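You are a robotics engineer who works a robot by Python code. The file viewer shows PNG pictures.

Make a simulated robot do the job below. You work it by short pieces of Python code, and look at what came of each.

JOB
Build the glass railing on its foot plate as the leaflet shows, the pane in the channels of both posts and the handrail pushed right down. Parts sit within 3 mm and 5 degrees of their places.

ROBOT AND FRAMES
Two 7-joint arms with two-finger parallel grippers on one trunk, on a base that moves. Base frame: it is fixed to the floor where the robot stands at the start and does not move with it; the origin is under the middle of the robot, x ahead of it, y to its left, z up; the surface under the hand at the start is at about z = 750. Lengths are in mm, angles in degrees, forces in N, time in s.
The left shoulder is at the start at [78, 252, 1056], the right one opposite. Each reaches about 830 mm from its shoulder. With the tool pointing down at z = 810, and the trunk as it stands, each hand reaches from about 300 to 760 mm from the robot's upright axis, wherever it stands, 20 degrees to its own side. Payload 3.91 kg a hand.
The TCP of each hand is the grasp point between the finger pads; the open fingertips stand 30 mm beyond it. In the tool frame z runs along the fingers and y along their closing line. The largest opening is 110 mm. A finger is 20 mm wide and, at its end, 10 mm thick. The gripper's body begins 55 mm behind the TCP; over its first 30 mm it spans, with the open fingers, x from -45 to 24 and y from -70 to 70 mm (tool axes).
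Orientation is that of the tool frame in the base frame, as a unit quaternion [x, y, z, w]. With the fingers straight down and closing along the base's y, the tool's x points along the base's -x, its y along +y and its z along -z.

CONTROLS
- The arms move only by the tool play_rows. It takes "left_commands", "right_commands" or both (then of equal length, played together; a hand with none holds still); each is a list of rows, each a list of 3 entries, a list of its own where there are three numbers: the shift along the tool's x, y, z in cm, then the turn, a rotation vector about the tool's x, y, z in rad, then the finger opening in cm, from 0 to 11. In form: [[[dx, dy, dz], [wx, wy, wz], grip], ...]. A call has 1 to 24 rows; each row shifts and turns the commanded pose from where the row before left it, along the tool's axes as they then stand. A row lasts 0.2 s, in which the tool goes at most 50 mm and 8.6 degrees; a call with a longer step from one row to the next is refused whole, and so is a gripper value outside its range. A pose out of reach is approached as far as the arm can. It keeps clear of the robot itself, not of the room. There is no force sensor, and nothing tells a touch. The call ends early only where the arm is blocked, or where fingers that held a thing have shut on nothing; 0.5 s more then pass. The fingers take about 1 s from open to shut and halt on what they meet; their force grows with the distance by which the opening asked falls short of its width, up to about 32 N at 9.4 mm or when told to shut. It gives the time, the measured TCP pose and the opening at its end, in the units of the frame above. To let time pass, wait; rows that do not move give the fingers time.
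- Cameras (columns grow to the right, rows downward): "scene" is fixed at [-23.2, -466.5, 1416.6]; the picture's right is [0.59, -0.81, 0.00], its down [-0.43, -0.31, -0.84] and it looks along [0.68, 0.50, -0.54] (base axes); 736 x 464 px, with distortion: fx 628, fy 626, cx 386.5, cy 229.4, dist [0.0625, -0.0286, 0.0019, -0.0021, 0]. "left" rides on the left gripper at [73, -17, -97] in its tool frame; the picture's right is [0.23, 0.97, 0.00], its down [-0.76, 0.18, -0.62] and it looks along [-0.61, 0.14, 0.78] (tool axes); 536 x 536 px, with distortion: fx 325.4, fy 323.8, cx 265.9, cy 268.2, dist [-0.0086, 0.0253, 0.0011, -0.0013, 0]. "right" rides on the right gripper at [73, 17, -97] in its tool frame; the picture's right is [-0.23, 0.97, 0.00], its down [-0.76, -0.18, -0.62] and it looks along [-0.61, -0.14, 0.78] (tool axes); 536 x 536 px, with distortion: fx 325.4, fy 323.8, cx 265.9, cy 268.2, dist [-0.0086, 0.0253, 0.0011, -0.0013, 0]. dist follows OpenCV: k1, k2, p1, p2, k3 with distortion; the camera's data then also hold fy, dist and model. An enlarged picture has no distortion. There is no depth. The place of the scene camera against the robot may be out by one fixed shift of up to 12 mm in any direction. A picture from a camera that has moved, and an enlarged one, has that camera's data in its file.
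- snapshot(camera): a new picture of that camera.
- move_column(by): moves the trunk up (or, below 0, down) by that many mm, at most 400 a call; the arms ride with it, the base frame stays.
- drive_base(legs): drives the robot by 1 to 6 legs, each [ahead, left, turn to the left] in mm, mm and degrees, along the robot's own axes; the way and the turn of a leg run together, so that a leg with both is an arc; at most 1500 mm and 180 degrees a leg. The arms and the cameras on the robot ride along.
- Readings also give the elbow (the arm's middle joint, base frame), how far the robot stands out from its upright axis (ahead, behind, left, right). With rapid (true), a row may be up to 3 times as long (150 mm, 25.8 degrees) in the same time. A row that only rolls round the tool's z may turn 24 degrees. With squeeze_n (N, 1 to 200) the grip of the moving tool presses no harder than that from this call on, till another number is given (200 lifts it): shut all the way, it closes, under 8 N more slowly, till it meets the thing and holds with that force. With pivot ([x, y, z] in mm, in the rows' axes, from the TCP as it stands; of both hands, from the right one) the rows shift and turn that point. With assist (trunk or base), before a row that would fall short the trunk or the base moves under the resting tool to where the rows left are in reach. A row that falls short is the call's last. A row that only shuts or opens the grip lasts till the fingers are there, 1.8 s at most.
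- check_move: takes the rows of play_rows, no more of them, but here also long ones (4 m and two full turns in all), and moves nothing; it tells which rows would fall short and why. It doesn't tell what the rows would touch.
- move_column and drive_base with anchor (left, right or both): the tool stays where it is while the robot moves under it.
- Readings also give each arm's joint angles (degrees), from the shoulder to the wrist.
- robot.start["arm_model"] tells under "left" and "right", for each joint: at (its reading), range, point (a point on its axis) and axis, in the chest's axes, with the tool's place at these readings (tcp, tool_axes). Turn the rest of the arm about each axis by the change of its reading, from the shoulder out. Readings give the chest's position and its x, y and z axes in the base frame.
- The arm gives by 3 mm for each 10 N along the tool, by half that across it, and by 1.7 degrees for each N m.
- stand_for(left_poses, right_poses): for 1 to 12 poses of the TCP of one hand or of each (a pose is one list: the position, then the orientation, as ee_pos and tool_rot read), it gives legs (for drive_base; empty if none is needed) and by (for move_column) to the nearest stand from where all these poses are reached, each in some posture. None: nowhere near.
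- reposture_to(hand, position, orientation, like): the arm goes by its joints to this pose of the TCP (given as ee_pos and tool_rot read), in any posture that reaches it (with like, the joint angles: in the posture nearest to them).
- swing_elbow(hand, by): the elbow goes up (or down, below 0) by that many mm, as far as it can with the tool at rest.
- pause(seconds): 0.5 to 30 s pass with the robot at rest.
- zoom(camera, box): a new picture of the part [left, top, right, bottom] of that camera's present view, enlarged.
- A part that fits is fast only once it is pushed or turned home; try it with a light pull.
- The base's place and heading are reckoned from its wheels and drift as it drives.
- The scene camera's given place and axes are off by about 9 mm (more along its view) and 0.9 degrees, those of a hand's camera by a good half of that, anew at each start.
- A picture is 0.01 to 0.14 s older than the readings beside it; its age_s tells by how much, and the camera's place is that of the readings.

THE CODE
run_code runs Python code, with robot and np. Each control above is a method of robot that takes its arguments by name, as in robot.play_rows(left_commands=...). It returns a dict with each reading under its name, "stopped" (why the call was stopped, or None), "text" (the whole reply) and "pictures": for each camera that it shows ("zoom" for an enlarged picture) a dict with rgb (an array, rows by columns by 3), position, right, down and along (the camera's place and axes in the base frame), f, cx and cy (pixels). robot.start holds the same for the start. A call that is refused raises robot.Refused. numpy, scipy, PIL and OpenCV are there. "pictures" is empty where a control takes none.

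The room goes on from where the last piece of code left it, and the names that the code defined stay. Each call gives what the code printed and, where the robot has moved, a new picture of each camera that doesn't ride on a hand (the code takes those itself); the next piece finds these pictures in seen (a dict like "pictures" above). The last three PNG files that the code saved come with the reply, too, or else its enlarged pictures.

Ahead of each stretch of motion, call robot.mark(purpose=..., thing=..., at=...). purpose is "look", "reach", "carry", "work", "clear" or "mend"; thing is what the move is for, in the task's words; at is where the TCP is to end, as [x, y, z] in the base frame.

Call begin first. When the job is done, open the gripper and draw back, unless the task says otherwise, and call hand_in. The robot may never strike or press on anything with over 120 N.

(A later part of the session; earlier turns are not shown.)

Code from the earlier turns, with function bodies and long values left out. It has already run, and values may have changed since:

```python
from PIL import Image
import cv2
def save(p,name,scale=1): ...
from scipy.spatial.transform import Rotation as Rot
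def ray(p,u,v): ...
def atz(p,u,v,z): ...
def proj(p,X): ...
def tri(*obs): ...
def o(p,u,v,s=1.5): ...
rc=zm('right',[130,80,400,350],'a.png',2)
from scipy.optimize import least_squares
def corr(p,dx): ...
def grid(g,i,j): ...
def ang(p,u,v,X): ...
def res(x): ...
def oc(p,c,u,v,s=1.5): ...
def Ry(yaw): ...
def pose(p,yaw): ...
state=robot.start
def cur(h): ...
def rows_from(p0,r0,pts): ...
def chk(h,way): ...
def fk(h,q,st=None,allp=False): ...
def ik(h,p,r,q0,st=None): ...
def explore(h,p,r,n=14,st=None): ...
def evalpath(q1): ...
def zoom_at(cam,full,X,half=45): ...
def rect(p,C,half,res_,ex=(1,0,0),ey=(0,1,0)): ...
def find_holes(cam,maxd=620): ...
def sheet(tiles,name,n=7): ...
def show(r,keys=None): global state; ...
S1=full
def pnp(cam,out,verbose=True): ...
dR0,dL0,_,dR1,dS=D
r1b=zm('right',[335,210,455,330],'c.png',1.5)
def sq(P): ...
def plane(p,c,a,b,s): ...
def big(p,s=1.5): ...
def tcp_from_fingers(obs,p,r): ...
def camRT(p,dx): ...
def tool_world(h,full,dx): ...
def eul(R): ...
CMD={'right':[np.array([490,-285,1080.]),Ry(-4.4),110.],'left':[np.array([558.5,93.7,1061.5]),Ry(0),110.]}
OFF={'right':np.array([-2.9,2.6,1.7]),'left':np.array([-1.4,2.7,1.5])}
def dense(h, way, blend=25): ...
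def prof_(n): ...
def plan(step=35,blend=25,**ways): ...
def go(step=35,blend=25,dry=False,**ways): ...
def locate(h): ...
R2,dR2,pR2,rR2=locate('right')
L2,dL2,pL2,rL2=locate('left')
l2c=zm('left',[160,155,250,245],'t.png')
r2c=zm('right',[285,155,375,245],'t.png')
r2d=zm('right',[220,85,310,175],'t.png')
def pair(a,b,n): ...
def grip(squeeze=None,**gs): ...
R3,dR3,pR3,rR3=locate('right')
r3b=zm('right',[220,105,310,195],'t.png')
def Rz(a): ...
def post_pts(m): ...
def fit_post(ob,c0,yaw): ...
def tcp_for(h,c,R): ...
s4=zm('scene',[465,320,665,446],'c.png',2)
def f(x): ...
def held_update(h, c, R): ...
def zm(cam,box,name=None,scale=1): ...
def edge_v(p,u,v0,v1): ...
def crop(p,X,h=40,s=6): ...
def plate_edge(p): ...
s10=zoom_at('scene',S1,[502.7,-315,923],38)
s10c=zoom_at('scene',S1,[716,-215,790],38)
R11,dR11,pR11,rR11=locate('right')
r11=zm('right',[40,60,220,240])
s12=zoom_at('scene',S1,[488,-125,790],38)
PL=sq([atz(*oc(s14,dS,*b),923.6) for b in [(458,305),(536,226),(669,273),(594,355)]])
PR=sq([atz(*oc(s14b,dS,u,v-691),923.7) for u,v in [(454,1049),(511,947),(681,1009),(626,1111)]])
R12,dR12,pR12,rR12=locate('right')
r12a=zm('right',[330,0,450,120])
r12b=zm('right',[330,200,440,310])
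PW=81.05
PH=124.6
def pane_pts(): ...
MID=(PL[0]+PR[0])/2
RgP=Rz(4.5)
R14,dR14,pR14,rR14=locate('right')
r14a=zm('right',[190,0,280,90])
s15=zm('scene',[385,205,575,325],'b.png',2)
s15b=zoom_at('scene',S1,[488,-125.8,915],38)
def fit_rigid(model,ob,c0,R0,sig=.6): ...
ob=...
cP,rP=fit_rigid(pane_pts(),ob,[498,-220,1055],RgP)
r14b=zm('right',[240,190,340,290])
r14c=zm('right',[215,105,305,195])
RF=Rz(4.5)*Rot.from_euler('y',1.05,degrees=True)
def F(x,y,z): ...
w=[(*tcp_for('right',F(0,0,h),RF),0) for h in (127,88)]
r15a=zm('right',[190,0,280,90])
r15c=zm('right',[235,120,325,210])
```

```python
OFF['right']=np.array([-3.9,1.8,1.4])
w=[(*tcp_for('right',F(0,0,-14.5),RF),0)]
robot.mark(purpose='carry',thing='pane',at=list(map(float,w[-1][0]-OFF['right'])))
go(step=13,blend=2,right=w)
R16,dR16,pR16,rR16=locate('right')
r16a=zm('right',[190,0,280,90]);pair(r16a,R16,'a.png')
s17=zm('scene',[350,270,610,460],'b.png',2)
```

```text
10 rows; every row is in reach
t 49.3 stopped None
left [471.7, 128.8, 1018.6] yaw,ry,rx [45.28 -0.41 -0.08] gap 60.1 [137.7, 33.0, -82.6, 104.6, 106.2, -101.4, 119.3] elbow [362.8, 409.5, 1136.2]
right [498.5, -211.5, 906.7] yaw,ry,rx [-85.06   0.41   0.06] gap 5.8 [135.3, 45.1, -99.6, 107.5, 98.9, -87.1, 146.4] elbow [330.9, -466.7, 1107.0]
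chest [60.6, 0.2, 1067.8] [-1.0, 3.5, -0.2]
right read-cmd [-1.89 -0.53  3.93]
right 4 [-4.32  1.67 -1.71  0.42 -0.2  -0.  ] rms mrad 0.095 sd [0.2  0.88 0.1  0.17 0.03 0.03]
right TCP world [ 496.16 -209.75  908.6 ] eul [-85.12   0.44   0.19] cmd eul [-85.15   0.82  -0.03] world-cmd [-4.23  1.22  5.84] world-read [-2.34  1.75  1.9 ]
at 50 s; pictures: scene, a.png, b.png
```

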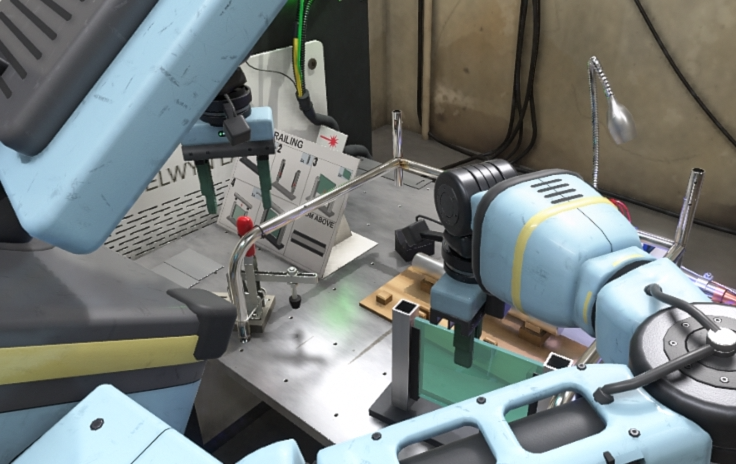

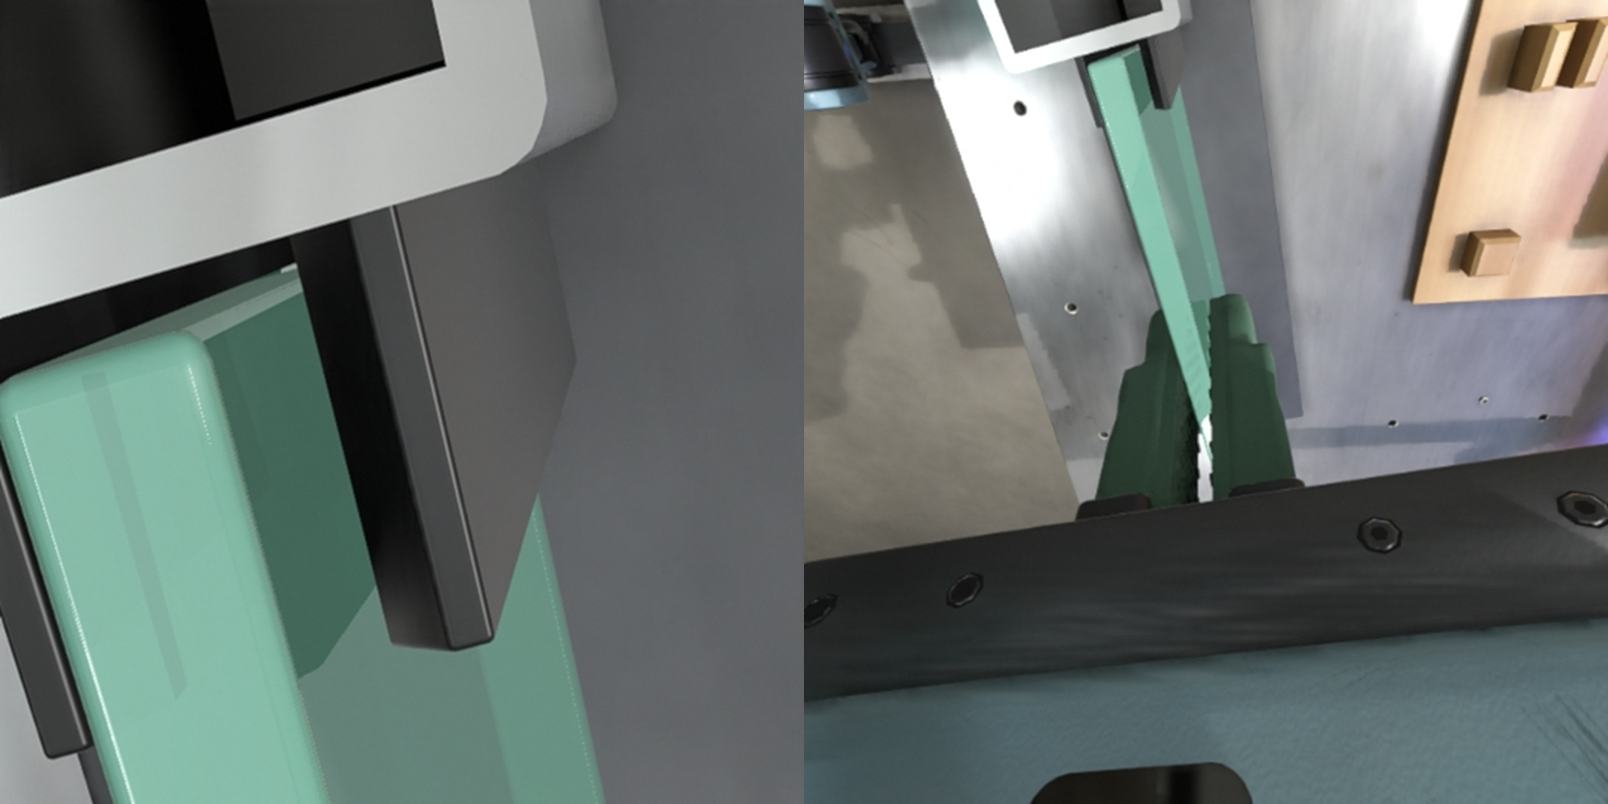

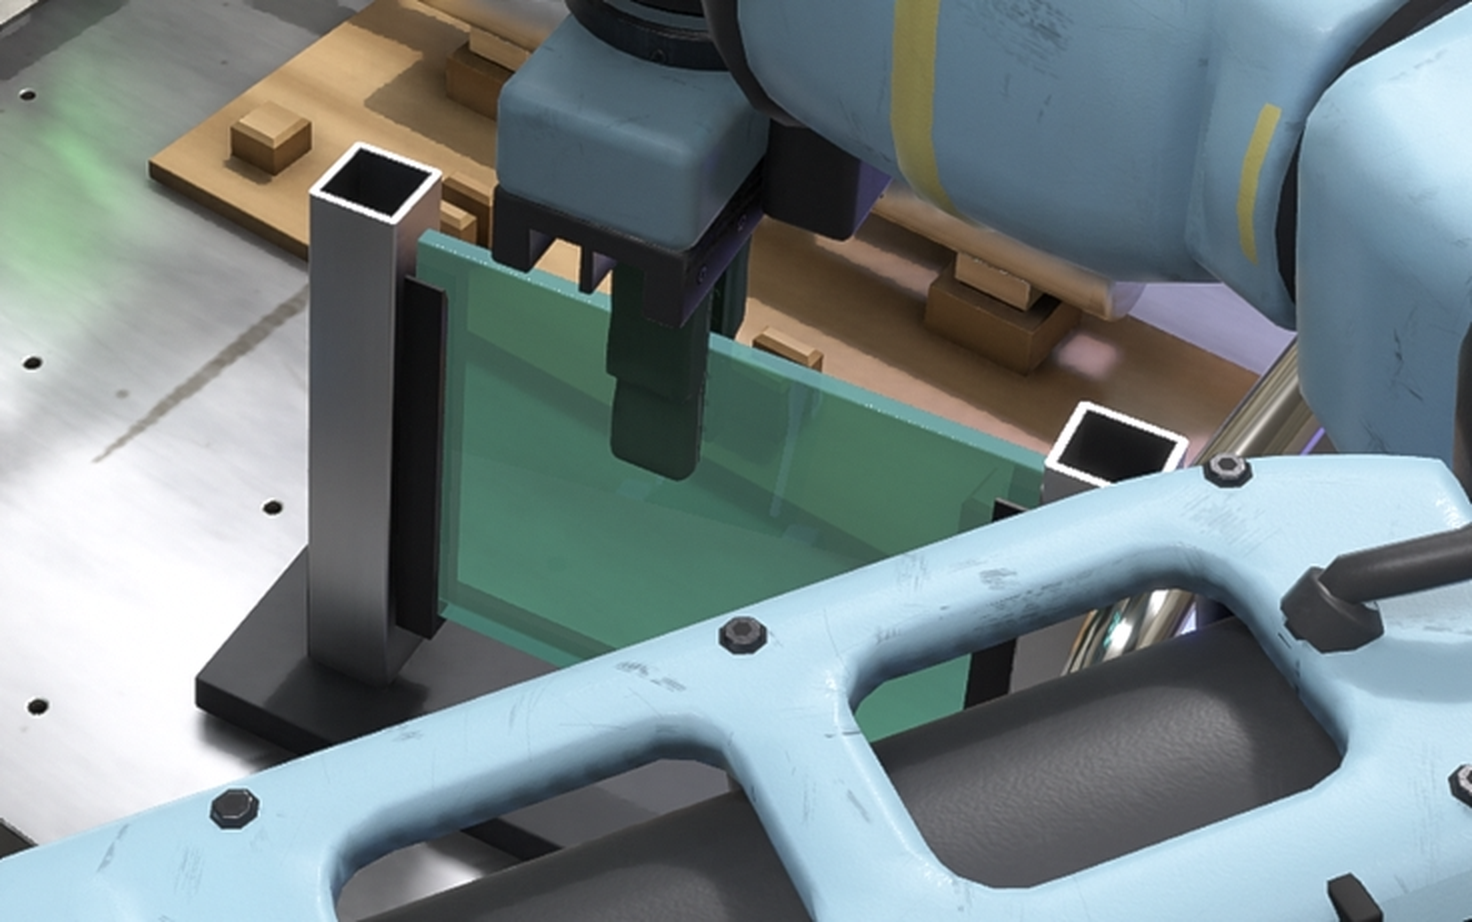

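```python
o_,d=ray(*oc(r2d,dR2,1190-804,261));n=Rz(-4.6).apply([1,0,0]);t=((np.array([633.69,-248.64,0])-o_)@n-12.5)/(d@n);print('stop top below post top',919.1-(o_+t*d)[2],' pane bottom below post top',923.6-(908.6+5.1-PH))
sil=[oc(r12a,dR12,*uv) for uv in[(170,10),(204,790),(596,10),(559,790)]]+[oc(r12b,dR12,u-804,v) for u,v in[(1055,10),(1079,500),(1383,10),(1355,600)]]+[oc(r2c,dR2,u-804,v) for u,v in[(910,420),(1120,377),(1420,313),(1590,275),(960,722),(1150,686)]]+[oc(l2c,dL2,*uv) for uv in[(20,264),(280,314),(620,384),(760,411),(540,686),(700,715)]]+[oc(s10c,dS,*uv) for uv in[(300,83),(720,270),(260,272),(660,457)]]
def f(x):
    a=np.array([x[0],-210,x[1]]);b=np.array([x[2],-20,x[3]]);u=(b-a)/np.linalg.norm(b-a);r=[]
    for ob in sil:
        o_,d=ray(*ob);n=np.cross(u,d);n/=np.linalg.norm(n);r.append(abs(n@(o_-a))-x[4])
    return r
s=least_squares(f,[717,800,732,800,16]);print(s.x,s.fun);RA=s.x
a=tri(oc(r1b,dR1,220,182),oc(s10c,dS,424,398));b=tri(oc(r2c,dR2,1100-804,334),oc(s10c,dS,557,461));print('saddle',a,b)
print('left saddle -y corner',atz(*oc(l2c,dL2,309,277),b[0][2]))
print('ends',atz(*oc(l2c,dL2,790,430),RA[3]-8),atz(*oc(l2c,dL2,752,690),RA[3]+8),atz(*oc(r2c,dR2,900-804,700),RA[1]+8))
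s18=zm('scene',[350,385,470,461],'a.png',2)
```

```text
stop top below post top 135.99925054208768  pane bottom below post top 134.5
[717.   799.89 731.1  801.5   15.9 ] [-0.09  0.15 -0.14 -0.12  0.18  0.11 -0.05 -0.01 -0.06 -0.19 -0.12  0.08
  0.16  0.25 -0.18  0.01 -0.18 -0.08  0.01 -0.06 -0.02 -0.06  0.35  0.05]
saddle (array([ 706.23, -197.03,  778.72]), [0.08572969488509224, 0.08572969488487232]) (array([ 704.01, -221.6 ,  778.64]), [0.20986446886673166, 0.20986446886652768])
left saddle -y corner [718.97 -32.39 778.64]
ends [721.91  19.22 793.5 ] [743.7   18.24 809.5 ] [ 723.6  -250.73  807.89]
at 50 s; pictures: a.png
```

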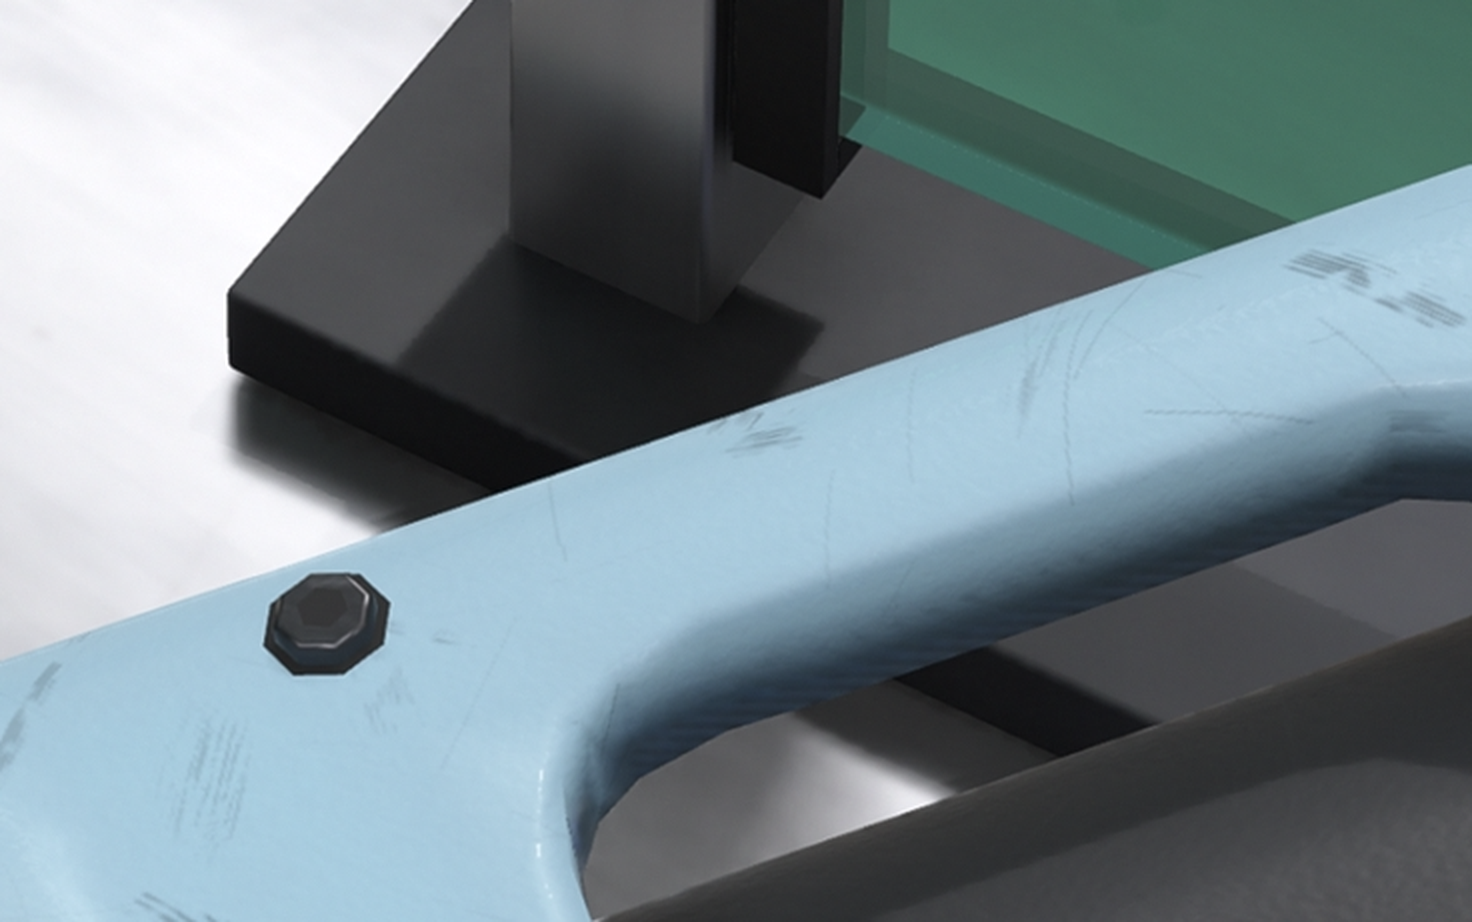

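```python
s19=zoom_at('scene',S1,[488,-125,790],38)
def gam(im,g=.45): return (255*(im/255.)**g).astype(np.uint8)
def crop2(p,X,h=45,s=8):
    u,v=proj(corr(p,dS),X)[0];u=int(u);v=int(v)
    return gam(cv2.resize(np.asarray(p['rgb']).astype(np.uint8)[v-h:v+h,u-h:u+h],None,fx=s,fy=s,interpolation=cv2.INTER_CUBIC))
Image.fromarray(np.hstack([crop2(p,[490,-149,790]) for p in (s12,s19)])).save('a.png')
o_,d=ray(*oc(r3b,dR3,1168-804,121));n=Rz(-4.6).apply([1,0,0]);t=((np.array([633.75,-248.9,0])-o_)@n-23.5)/(d@n);print('stop front top',(o_+t*d)[2]-759)
o_,d=ray(*oc(r3b,dR3,1168-804,103));t=((np.array([633.75,-248.9,0])-o_)@n-23.5)/(d@n);print('stop front bottom',(o_+t*d)[2]-759)
```

```text
stop front top 24.88220348693153
stop front bottom 19.634170506645887
at 50 s; pictures: a.png
```

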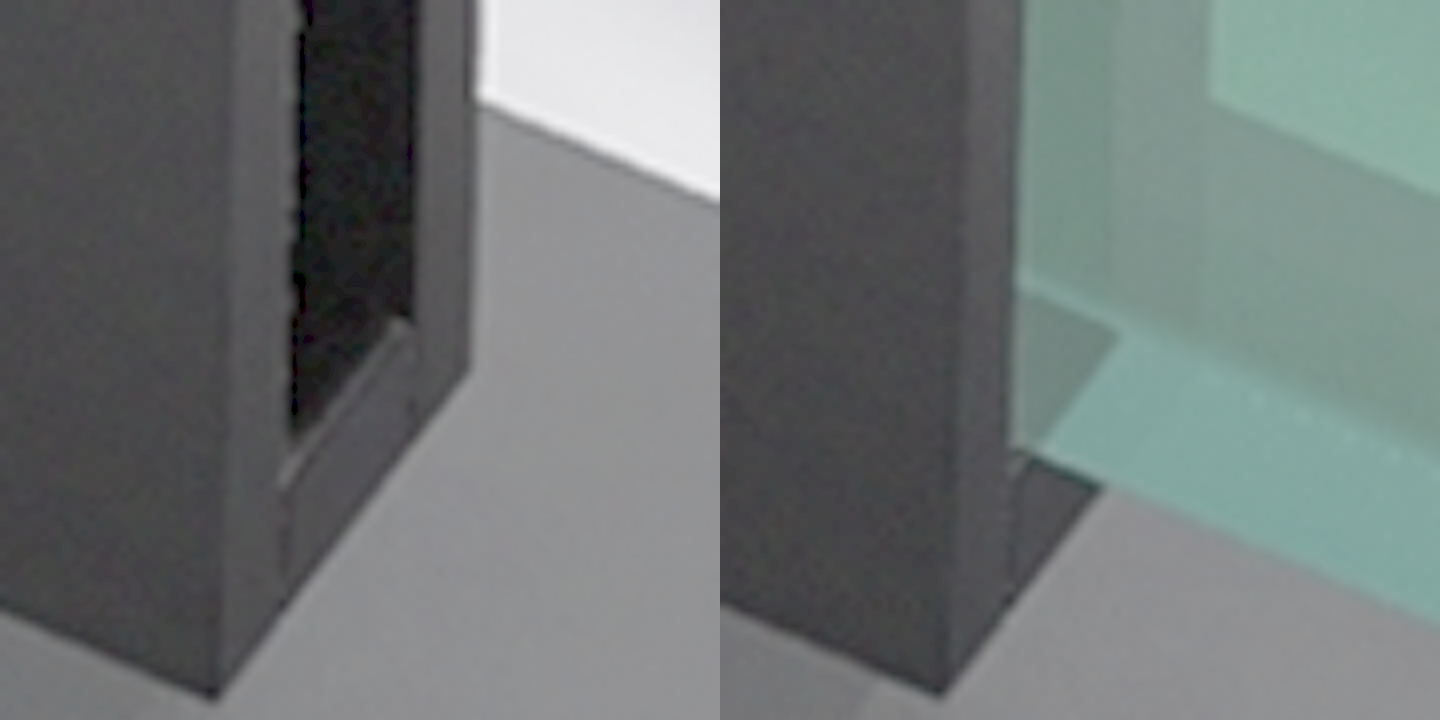

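```python
sil=[oc(s4,dS,*uv,2) for uv in [(800,338),(1000,92),(880,443),(1130,117)]]+[oc(r11,dR11,u-804,v) for u,v in [(1270,437),(1590,391),(1100,634),(1590,560)]]+[oc(rc,dR0,*uv,2) for uv in [(329,690),(437,1020),(420,660),(515,1010)]]+[oc(s10,dS,*uv) for uv in[(700,357),(900,113),(800,503),(1050,190)]]
def f(x):
    a=np.array([506,x[0],x[1]]);b=np.array([650,x[2],x[3]]);u=(b-a)/np.linalg.norm(b-a);r=[]
    for ob in sil:
        o_,d=ray(*ob);n=np.cross(u,d);n/=np.linalg.norm(n);r.append(abs(n@(o_-a))-x[4])
    return r
s=least_squares(f,[-338,925,-347.5,923,9]);print(s.x,s.fun,'top',s.x[1]+s.x[4])
print('left post now',sq([atz(*oc(s17,dS,*b,2),923.6) for b in [(320,191),(362,151),(430,175),(390,217)]]))
RC=np.array([724.0,-115.6,800.7])
for lean in (10,15,20,25):
    Rl=Rz(-4.5)*Rot.from_euler('y',-lean,degrees=True)*Ry(-90)
    for p in (RC+[4,-2,0],RC+[4,-2,45]):
        print(lean,ik('right',p,Rl,np.array(state['right_joint angles'])))
    Rl=Rz(4.5)*Rot.from_euler('y',-lean,degrees=True)*Ry(-90)
    print('  ',ik('right',np.array([498,-192,975.]),Rl,np.array(state['right_joint angles'])))
```

```text
[-338.44  922.71 -347.95  922.28    9.01] [-0.13 -0.06 -0.49 -0.74  0.14 -0.63  0.12  0.33 -0.41 -0.25  0.15  0.25
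  0.17  0.1   0.33  1.1 ] top 931.7221978556532
left post now (array([ 489.98, -125.64,  923.6 ]), np.float64(3.64), np.float64(19.66))
10 (array([ 119.75,    0.06, -106.  ,   27.02,   97.75,  -71.76,  122.03]), np.float64(0.00010430813358054092), np.float64(23.061934385371345))
10 (array([ 123.84,    1.88, -103.8 ,   30.78,   97.01,  -75.75,  123.57]), np.float64(0.0013812993830677682), np.float64(24.87534839028768))
   (array([137.12,  45.18, -89.31, 112.6 ,  94.83, -91.67, 153.11]), np.float64(1.7200240886345323e-05), np.float64(18.88973745290909))
15 (array([ 120.9 ,    5.85, -105.69,   40.42,   91.16,  -66.95,  131.16]), np.float64(0.00013884204151602548), np.float64(28.846425495789177))
15 (array([ 125.84,    6.8 , -106.77,   42.88,   94.39,  -69.91,  131.5 ]), np.float64(0.006922554758427075), np.float64(29.796020693801736))
   (array([137.99,  46.71, -90.24, 116.35,  90.77, -88.85, 155.29]), np.float64(1.6863426589537574e-05), np.float64(16.707287507062745))
20 (array([ 121.26,    9.47, -105.51,   49.16,   84.27,  -63.32,  138.49]), np.float64(0.00016363254826310517), np.float64(32.47468954538291))
20 (array([ 125.99,   10.36, -105.76,   51.34,   87.25,  -66.46,  138.31]), np.float64(0.00013473086170726498), np.float64(33.36003535763468))
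   (array([137.9 ,  48.16, -90.26, 120.01,  86.  , -86.88, 157.68]), np.float64(2.0250950824604805e-05), np.float64(14.317369117732113))
25 (array([ 122.98,   11.65, -109.38,   55.94,   80.19,  -58.6 ,  145.79]), np.float64(0.00018067667287802403), np.float64(26.209732914014296))
25 (array([ 126.91,   12.79, -107.51,   58.08,   81.92,  -62.57,  144.89]), np.float64(0.00015189306599189977), np.float64(27.110211820222872))
   (array([138.19,  49.51, -91.  , 123.57,  81.03, -84.8 , 160.27]), np.float64(2.3367103280659197e-05), np.float64(11.729274707527821))
at 50 s; pictures: none, as the robot has not moved
```

```python
w=[(*tcp_for('right',F(0,0,-11),RF),0)]
robot.mark(purpose='clear',thing='pane',at=list(map(float,w[-1][0]-OFF['right'])))
go(step=5,blend=2,right=w)
grip(right=40)
Rt=RF*Ry(-90.1)
robot.mark(purpose='reach',thing='left post',at=list(map(float,F(0,95,-38)-OFF['right'])))
go(step=25,blend=10,right=[(F(0,95,-38),Rt,40)])
R17,dR17,pR17,rR17=locate('right');save(R17,'a.png',2)
s20=zm('scene',[350,240,610,460],'b.png',2)
```

```text
1 rows; every row is in reach
t 50.5 stopped None
left [472.0, 128.6, 1018.2] yaw,ry,rx [45.28 -0.3  -0.12] gap 60.1 [137.7, 33.0, -82.6, 104.6, 106.2, -101.4, 119.3] elbow [362.8, 409.5, 1136.2]
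right [498.9, -211.4, 906.8] yaw,ry,rx [-85.22   0.65  -0.03] gap 5.8 [135.3, 45.0, -99.6, 107.3, 99.1, -87.2, 146.3] elbow [328.0, -464.9, 1108.3]
chest [61.0, -0.0, 1067.6] [-1.0, 3.5, -0.2]
right read-cmd [-1.56 -0.44  0.54]
t 51.4 stopped None
left [471.9, 128.7, 1018.4] yaw,ry,rx [45.28 -0.41 -0.08] gap 60.1 [137.7, 33.0, -82.6, 104.6, 106.2, -101.4, 119.3] elbow [362.8, 409.5, 1136.2]
right [497.7, -210.7, 905.1] yaw,ry,rx [-85.22   0.65  -0.03] gap 39.6 [135.2, 45.0, -99.6, 107.3, 98.9, -87.2, 146.4] elbow [329.2, -468.6, 1107.8]
chest [60.8, 0.1, 1067.7] [-1.0, 3.5, -0.2]
6 rows; every row is in reach
t 52.9 stopped None
left [471.9, 128.7, 1018.4] yaw,ry,rx [45.28 -0.41 -0.08] gap 60.1 [137.7, 33.0, -82.6, 104.5, 106.3, -101.4, 119.3] elbow [362.8, 409.5, 1136.2]
right [493.3, -126.2, 883.8] yaw,ry,rx [-85.63   0.81  -0.03] gap 39.6 [132.6, 32.8, -99.8, 105.3, 97.8, -84.0, 156.9] elbow [369.9, -404.1, 1106.0]
chest [60.9, 0.2, 1067.4] [-1.0, 3.5, -0.2]
right read-cmd [-0.33  1.1  -0.46]
right 3 [-3.08 -1.11 -0.64  0.18 -0.16 -0.09] rms mrad 0.053 sd [1.71 0.28 0.4  0.08 0.33 0.24]
right TCP world [ 489.91 -124.45  884.79] eul [-85.56   0.76  -0.12] cmd eul [-85.6    1.05  -0.08] world-cmd [-3.71  2.85  0.54] world-read [-3.39  1.75  0.99]
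at 53 s; pictures: scene, a.png, b.png
```

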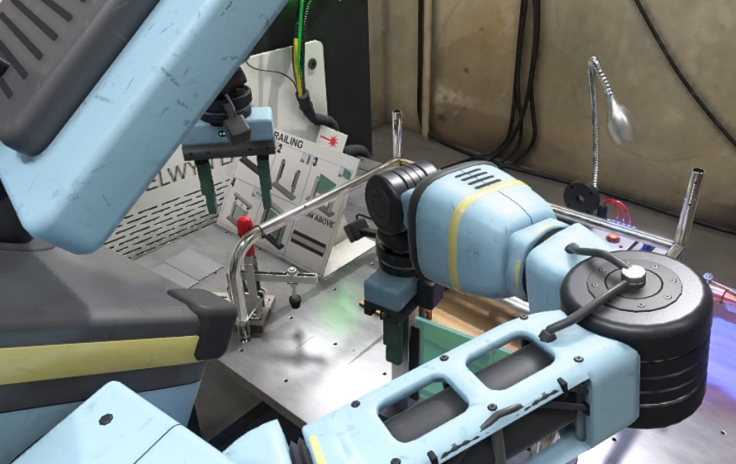

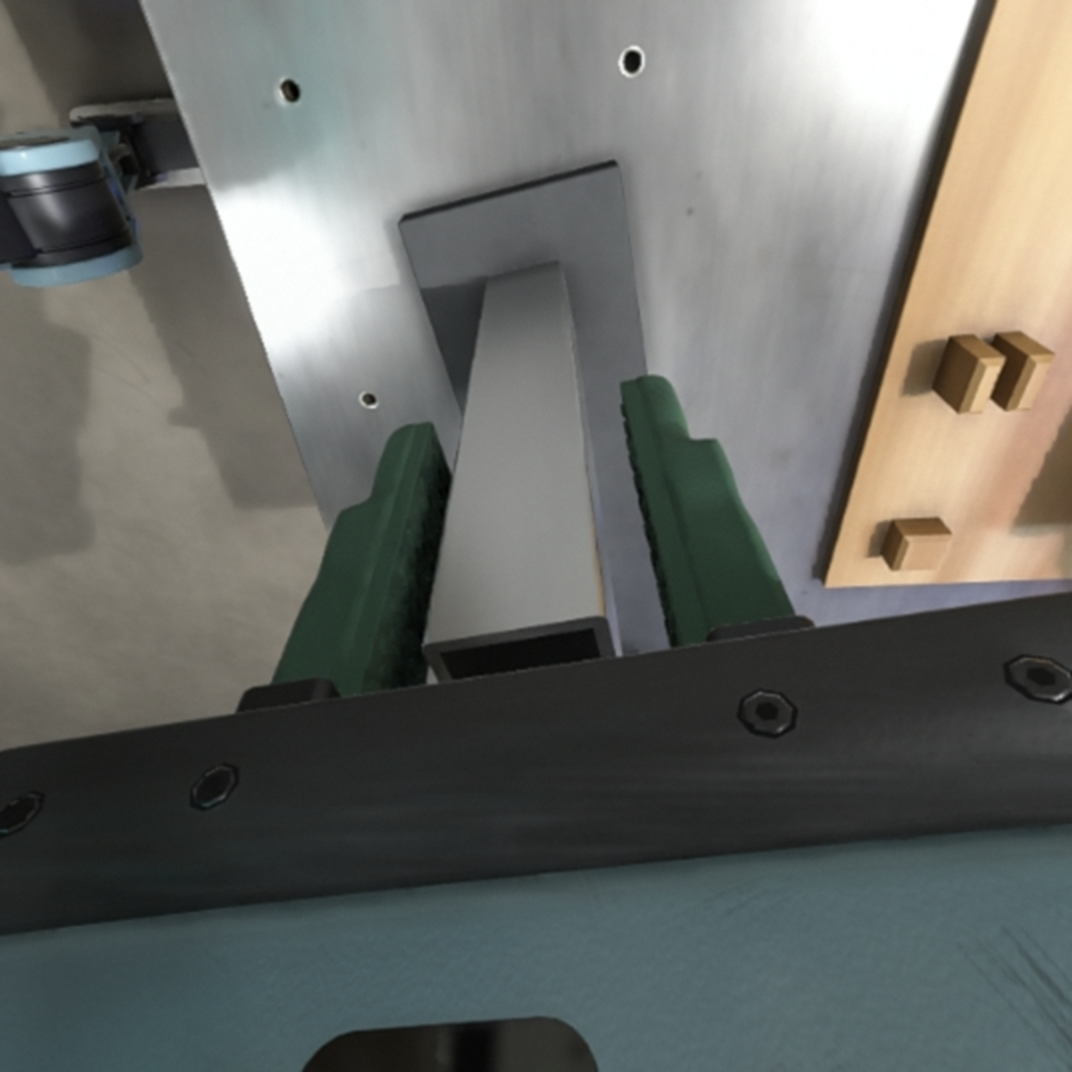

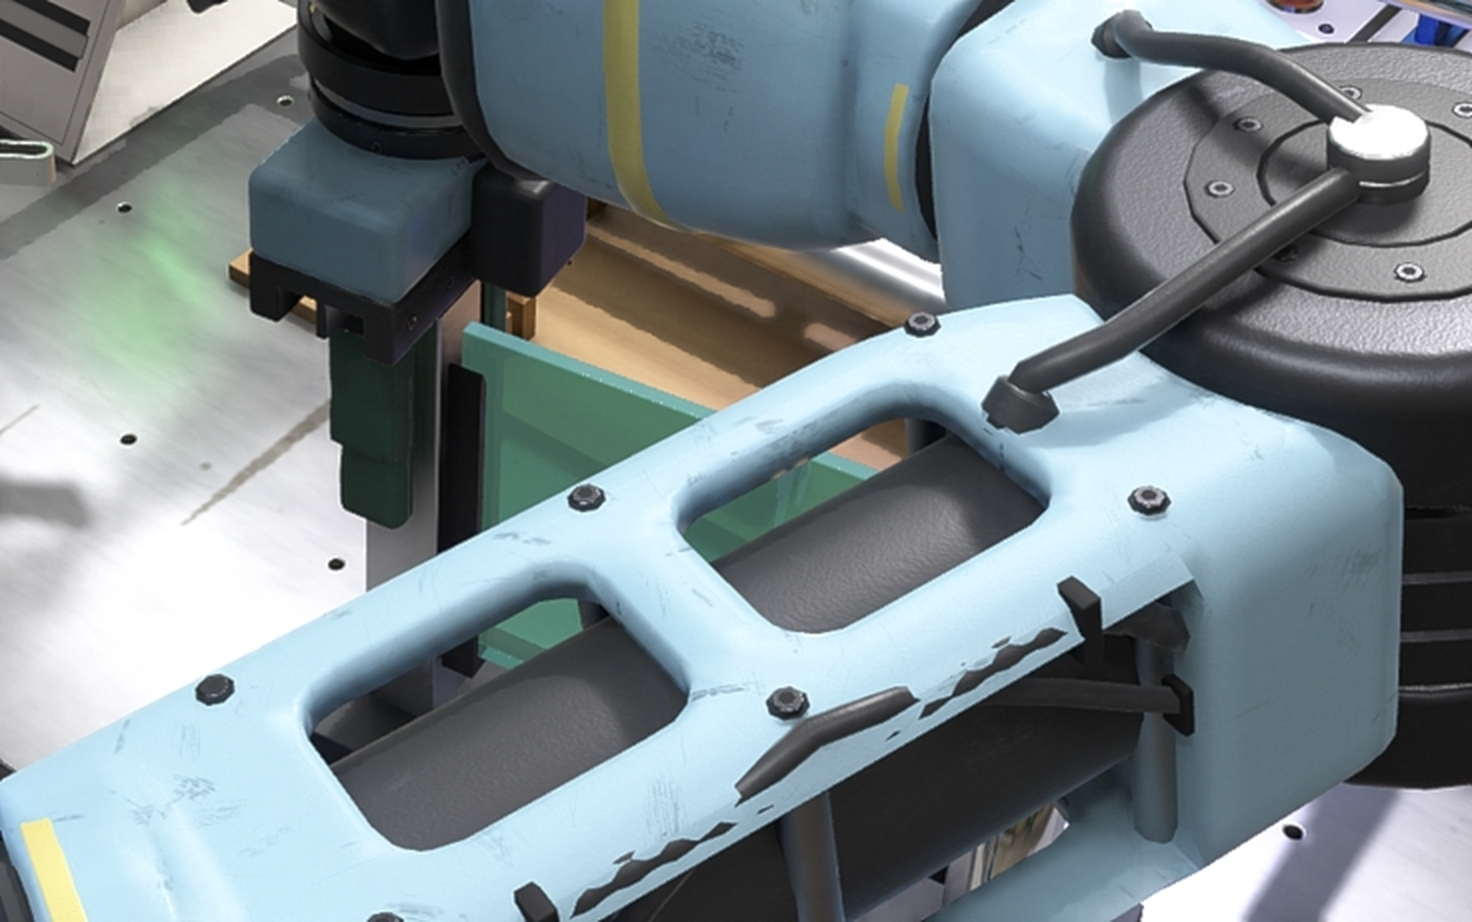

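```python
r17=zm('right',[185,60,325,200])
grip(right=0)
robot.mark(purpose='work',thing='foot plate',at=list(map(float,F(0,95+33,-38)-OFF['right'])))
go(step=4,blend=2,right=[(F(0,105,-38),Rt,0)])
R18,dR18,pR18,rR18=locate('right');r18=zm('right',[185,60,325,200]);pair(r17,r18,'a.png')
s21=zm('scene',[350,240,610,460],'b.png',2)
```

```text
t 53.5 stopped None
left [471.8, 128.6, 1018.4] yaw,ry,rx [45.28 -0.41 -0.08] gap 60.1 [137.7, 33.0, -82.6, 104.6, 106.3, -101.4, 119.3] elbow [362.8, 409.5, 1136.2]
right [493.1, -126.5, 883.8] yaw,ry,rx [-85.54   1.04  -0.28] gap 24.5 [132.6, 32.6, -99.8, 105.1, 98.0, -84.2, 156.8] elbow [369.9, -404.1, 1106.0]
chest [60.8, 0.1, 1067.4] [-1.0, 3.5, -0.2]
4 rows; every row is in reach
t 54.9 stopped None
left [473.8, 126.8, 1018.3] yaw,ry,rx [45.28 -0.41 -0.08] gap 60.1 [137.7, 33.0, -82.6, 104.6, 106.3, -101.4, 119.3] elbow [362.8, 409.5, 1136.2]
right [492.4, -121.5, 884.0] yaw,ry,rx [-85.53   0.84  -1.41] gap 24.5 [132.8, 31.0, -99.8, 104.4, 97.8, -85.1, 157.8] elbow [373.4, -397.8, 1104.8]
chest [59.8, -0.6, 1068.4] [-1.0, 3.5, -0.2]
right read-cmd [-0.44 -4.17 -0.26]
right 3 [-4.46  1.8  -1.35  0.46 -0.24  0.18] rms mrad 0.65 sd [1.79 0.42 0.46 0.12 0.35 0.25]
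right TCP world [ 489.22 -119.77  885.46] eul [-85.92   0.77  -1.1 ] cmd eul [-85.6    1.05  -0.08] world-cmd [-3.63 -2.44  1.21] world-read [-3.18  1.73  1.46]
at 56 s; pictures: scene, a.png, b.png
```

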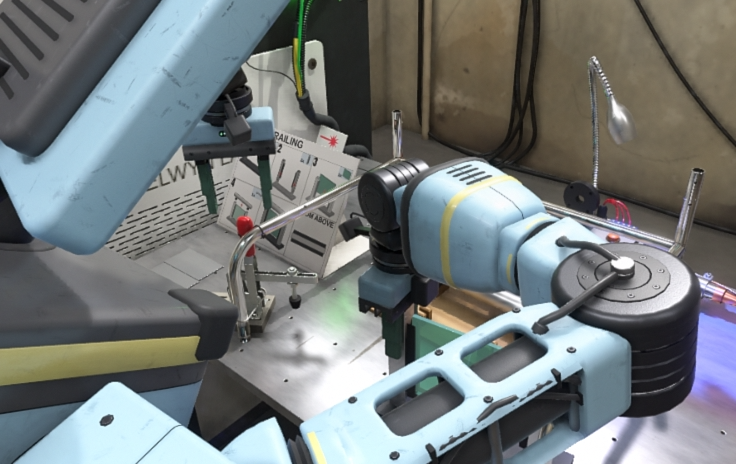

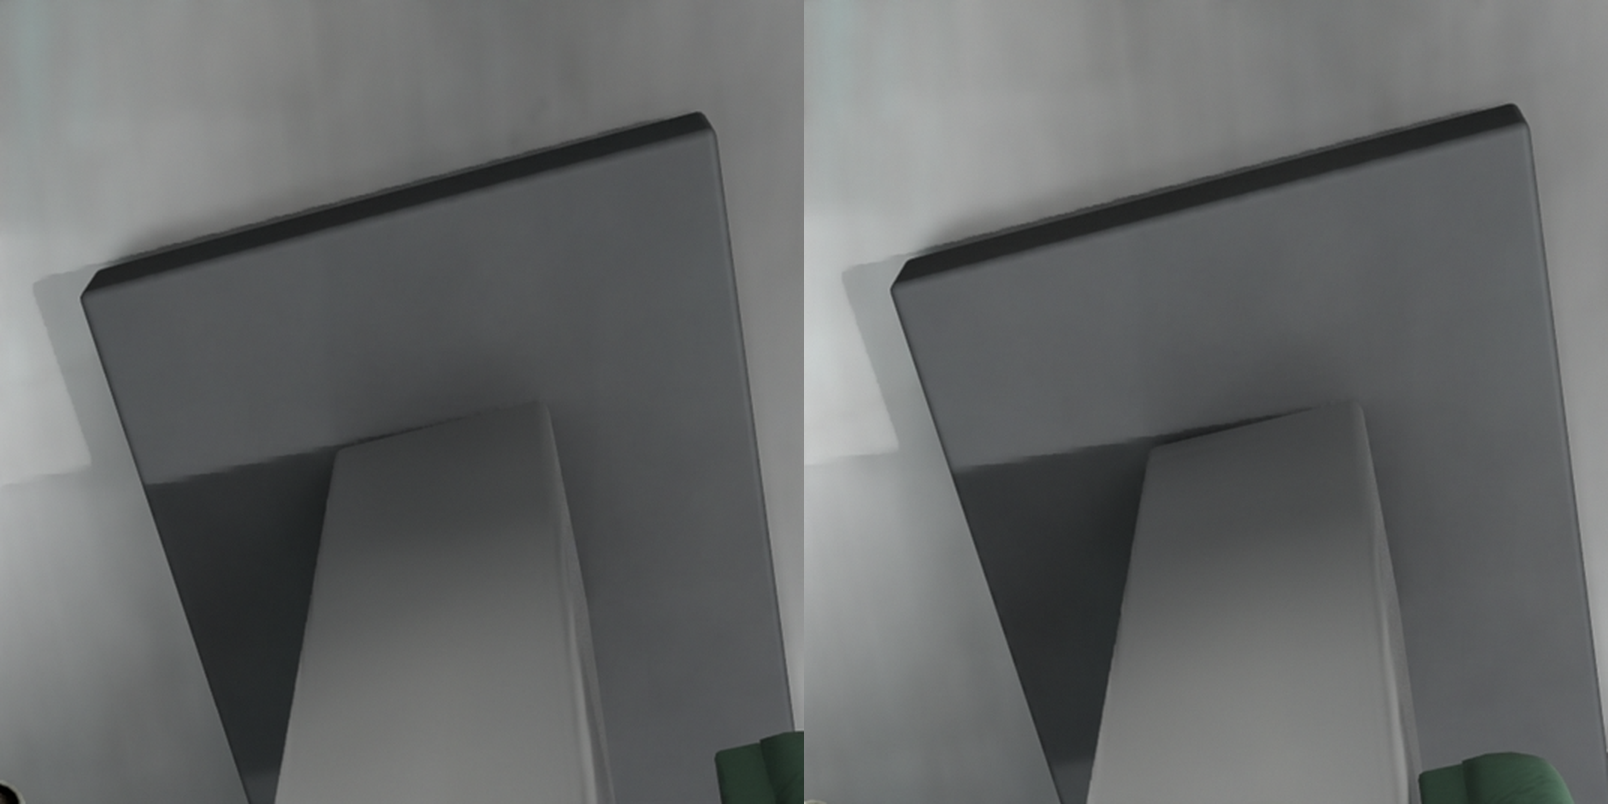

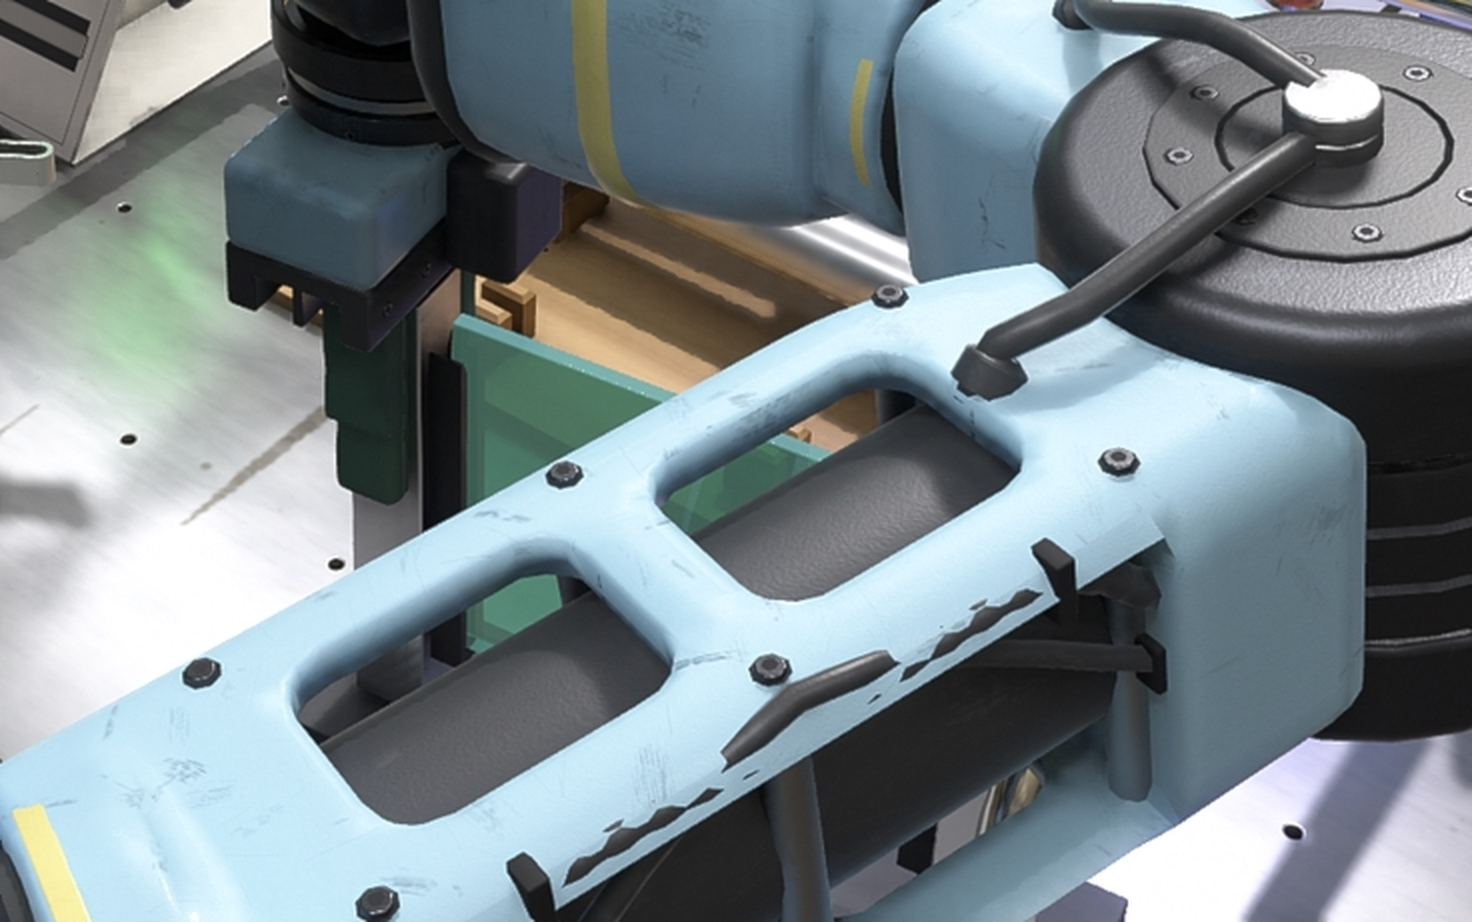

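```python
a=atz(*oc(r17,dR17,715,131),762.4);b=atz(*oc(r18,dR18,1528-804,123),762.4);print(a,b,b-a)
if b[1]-a[1]>1.5:
    go(step=6,blend=1,right=[(F(0,132.5,-38),Rt,0),(F(0,125.5,-38.3),Rt,0)])
    R19,dR19,pR19,rR19=locate('right');r19=zm('right',[185,60,325,200]);pair(r19,R19,'a.png')
    s21=zm('scene',[330,240,590,460],'b.png',2)
```

```text
[519.55 -88.4  762.4 ] [519.87 -83.83 762.4 ] [0.33 4.57 0.  ]
8 rows; every row is in reach
t 57.6 stopped None
left [473.1, 127.5, 1018.5] yaw,ry,rx [45.28 -0.41 -0.08] gap 60.1 [137.7, 33.0, -82.6, 104.6, 106.3, -101.4, 119.3] elbow [362.8, 409.5, 1136.2]
right [491.6, -99.1, 883.3] yaw,ry,rx [-85.54   0.95  -0.69] gap 24.5 [132.1, 27.9, -98.9, 103.1, 97.9, -84.7, 159.7] elbow [380.1, -377.4, 1102.0]
chest [61.2, 1.0, 1067.9] [-1.0, 3.6, -0.2]
right read-cmd [ 0.37 -2.21 -0.66]
right 3 [-5.53 -0.85 -1.18  0.17  0.15  0.03] rms mrad 0.043 sd [1.26 0.3  0.29 0.09 0.25 0.16]
right TCP world [487.68 -95.06 885.15] eul [-85.51   0.64  -0.72] cmd eul [-85.6    1.05  -0.08] world-cmd [-3.55  1.83  1.19] world-read [-3.92  4.04  1.85]
at 58 s; pictures: scene, a.png, b.png
```

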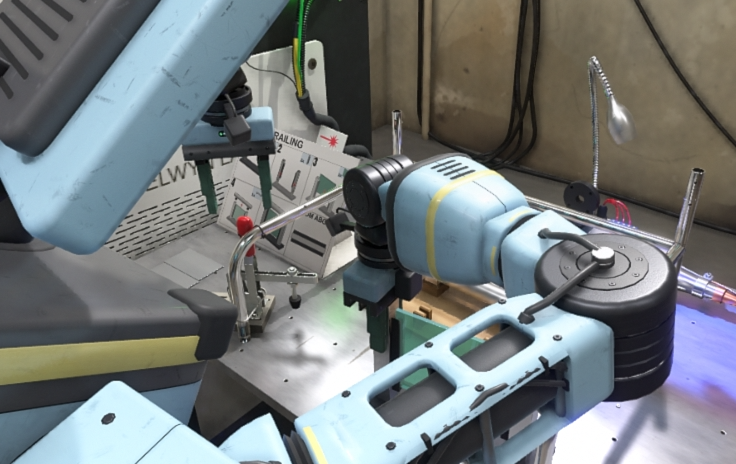

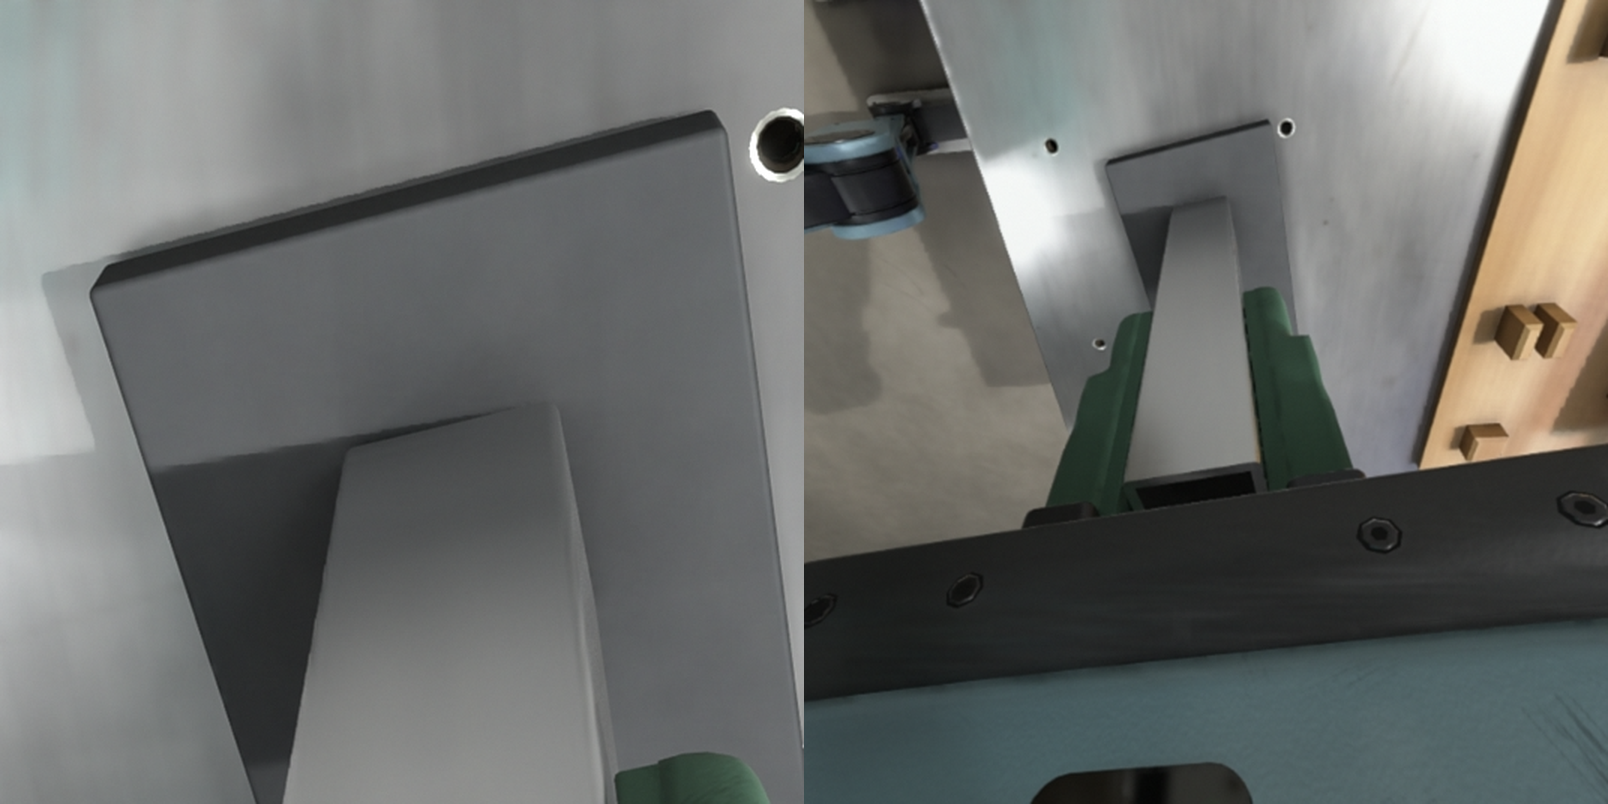

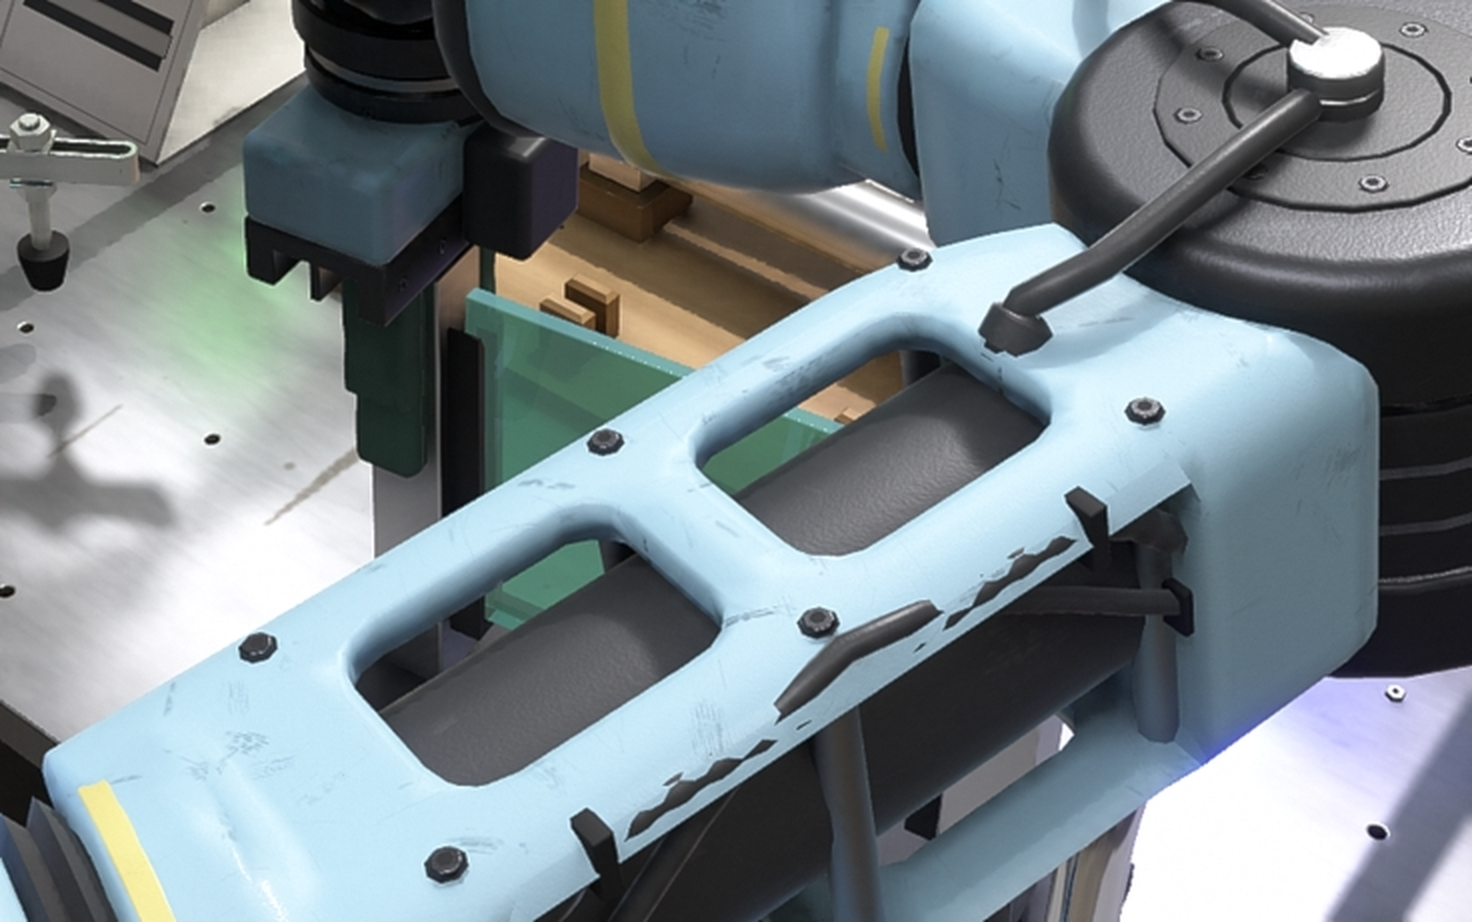

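```python
a=atz(*oc(r19,dR19,726,130),762.4);b=atz(*oc(r19,dR19,89,293),763.7);print(a,b,np.degrees(np.arctan2((a-b)[1],(a-b)[0])))
RC=np.array([724.3,-115.7,800.7]);Rrack=Rz(-4.47)
Rl=Rrack*Rot.from_euler('y',-22,degrees=True)*Ry(-90.15);u_=Rl.apply([0,0,1])
robot.mark(purpose='clear',thing='left post',at=[492,-97,974])
grip(right=42)
robot.mark(purpose='reach',thing='handrail',at=list(map(float,RC-62*u_-OFF['right'])))
go(step=34,blend=15,right=[(F(0,125.5,55),Rt,42),([600,-106,950],Rz(-1)*Rot.from_euler('y',-11,degrees=True)*Ry(-90),50),(RC-62*u_,Rl,50)])
R20,dR20,pR20,rR20=locate('right');save(R20,'a.png',2)
print('rail in tool',rR20.inv().apply(RC-pR20),rR20.inv().apply(Rrack.apply([0,1,0])))
```

```text
[518.7 -60.3 762.4] [449.24 -65.4  763.7 ] 4.198897994743411
t 58.4 stopped None
left [473.1, 127.8, 1018.5] yaw,ry,rx [45.28 -0.3  -0.12] gap 60.1 [137.7, 33.0, -82.6, 104.6, 106.3, -101.4, 119.3] elbow [362.8, 409.5, 1136.2]
right [490.4, -96.4, 884.3] yaw,ry,rx [-85.54   1.13  -0.21] gap 42.2 [131.9, 28.1, -98.8, 103.1, 98.2, -84.5, 159.5] elbow [380.8, -381.1, 1100.8]
chest [61.1, 1.2, 1067.9] [-1.0, 3.5, -0.2]
12 rows; every row is in reach
t 61.2 stopped None
left [473.1, 127.7, 1018.6] yaw,ry,rx [45.28 -0.41 -0.08] gap 60.1 [137.9, 32.9, -82.5, 104.5, 106.4, -101.5, 119.3] elbow [358.8, 406.7, 1139.2]
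right [705.9, -115.0, 855.4] yaw,ry,rx [-94.82 -21.62  -1.91] gap 50.1 [127.0, 15.2, -103.2, 63.3, 81.1, -68.5, 146.3] elbow [403.5, -309.8, 1073.5]
chest [61.3, -0.2, 1066.5] [-1.0, 3.5, -0.2]
right read-cmd [ 0.85  0.69 -1.39]
right 2 [-3.76  1.27 -0.61  0.09 -0.11 -0.06] rms mrad 0.0 sd [1.79 2.31 1.01 0.3  0.29 0.28]
right TCP world [ 702.69 -112.89  856.56] eul [-95.   -21.76  -2.19] cmd eul [-94.97 -21.93  -1.8 ] world-cmd [-2.35  2.8  -0.22] world-read [-3.21  2.11  1.16]
rail in tool [-0.72 -0.6  59.95] [ 1.   -0.   -0.01]
at 61 s; pictures: scene, a.png
```

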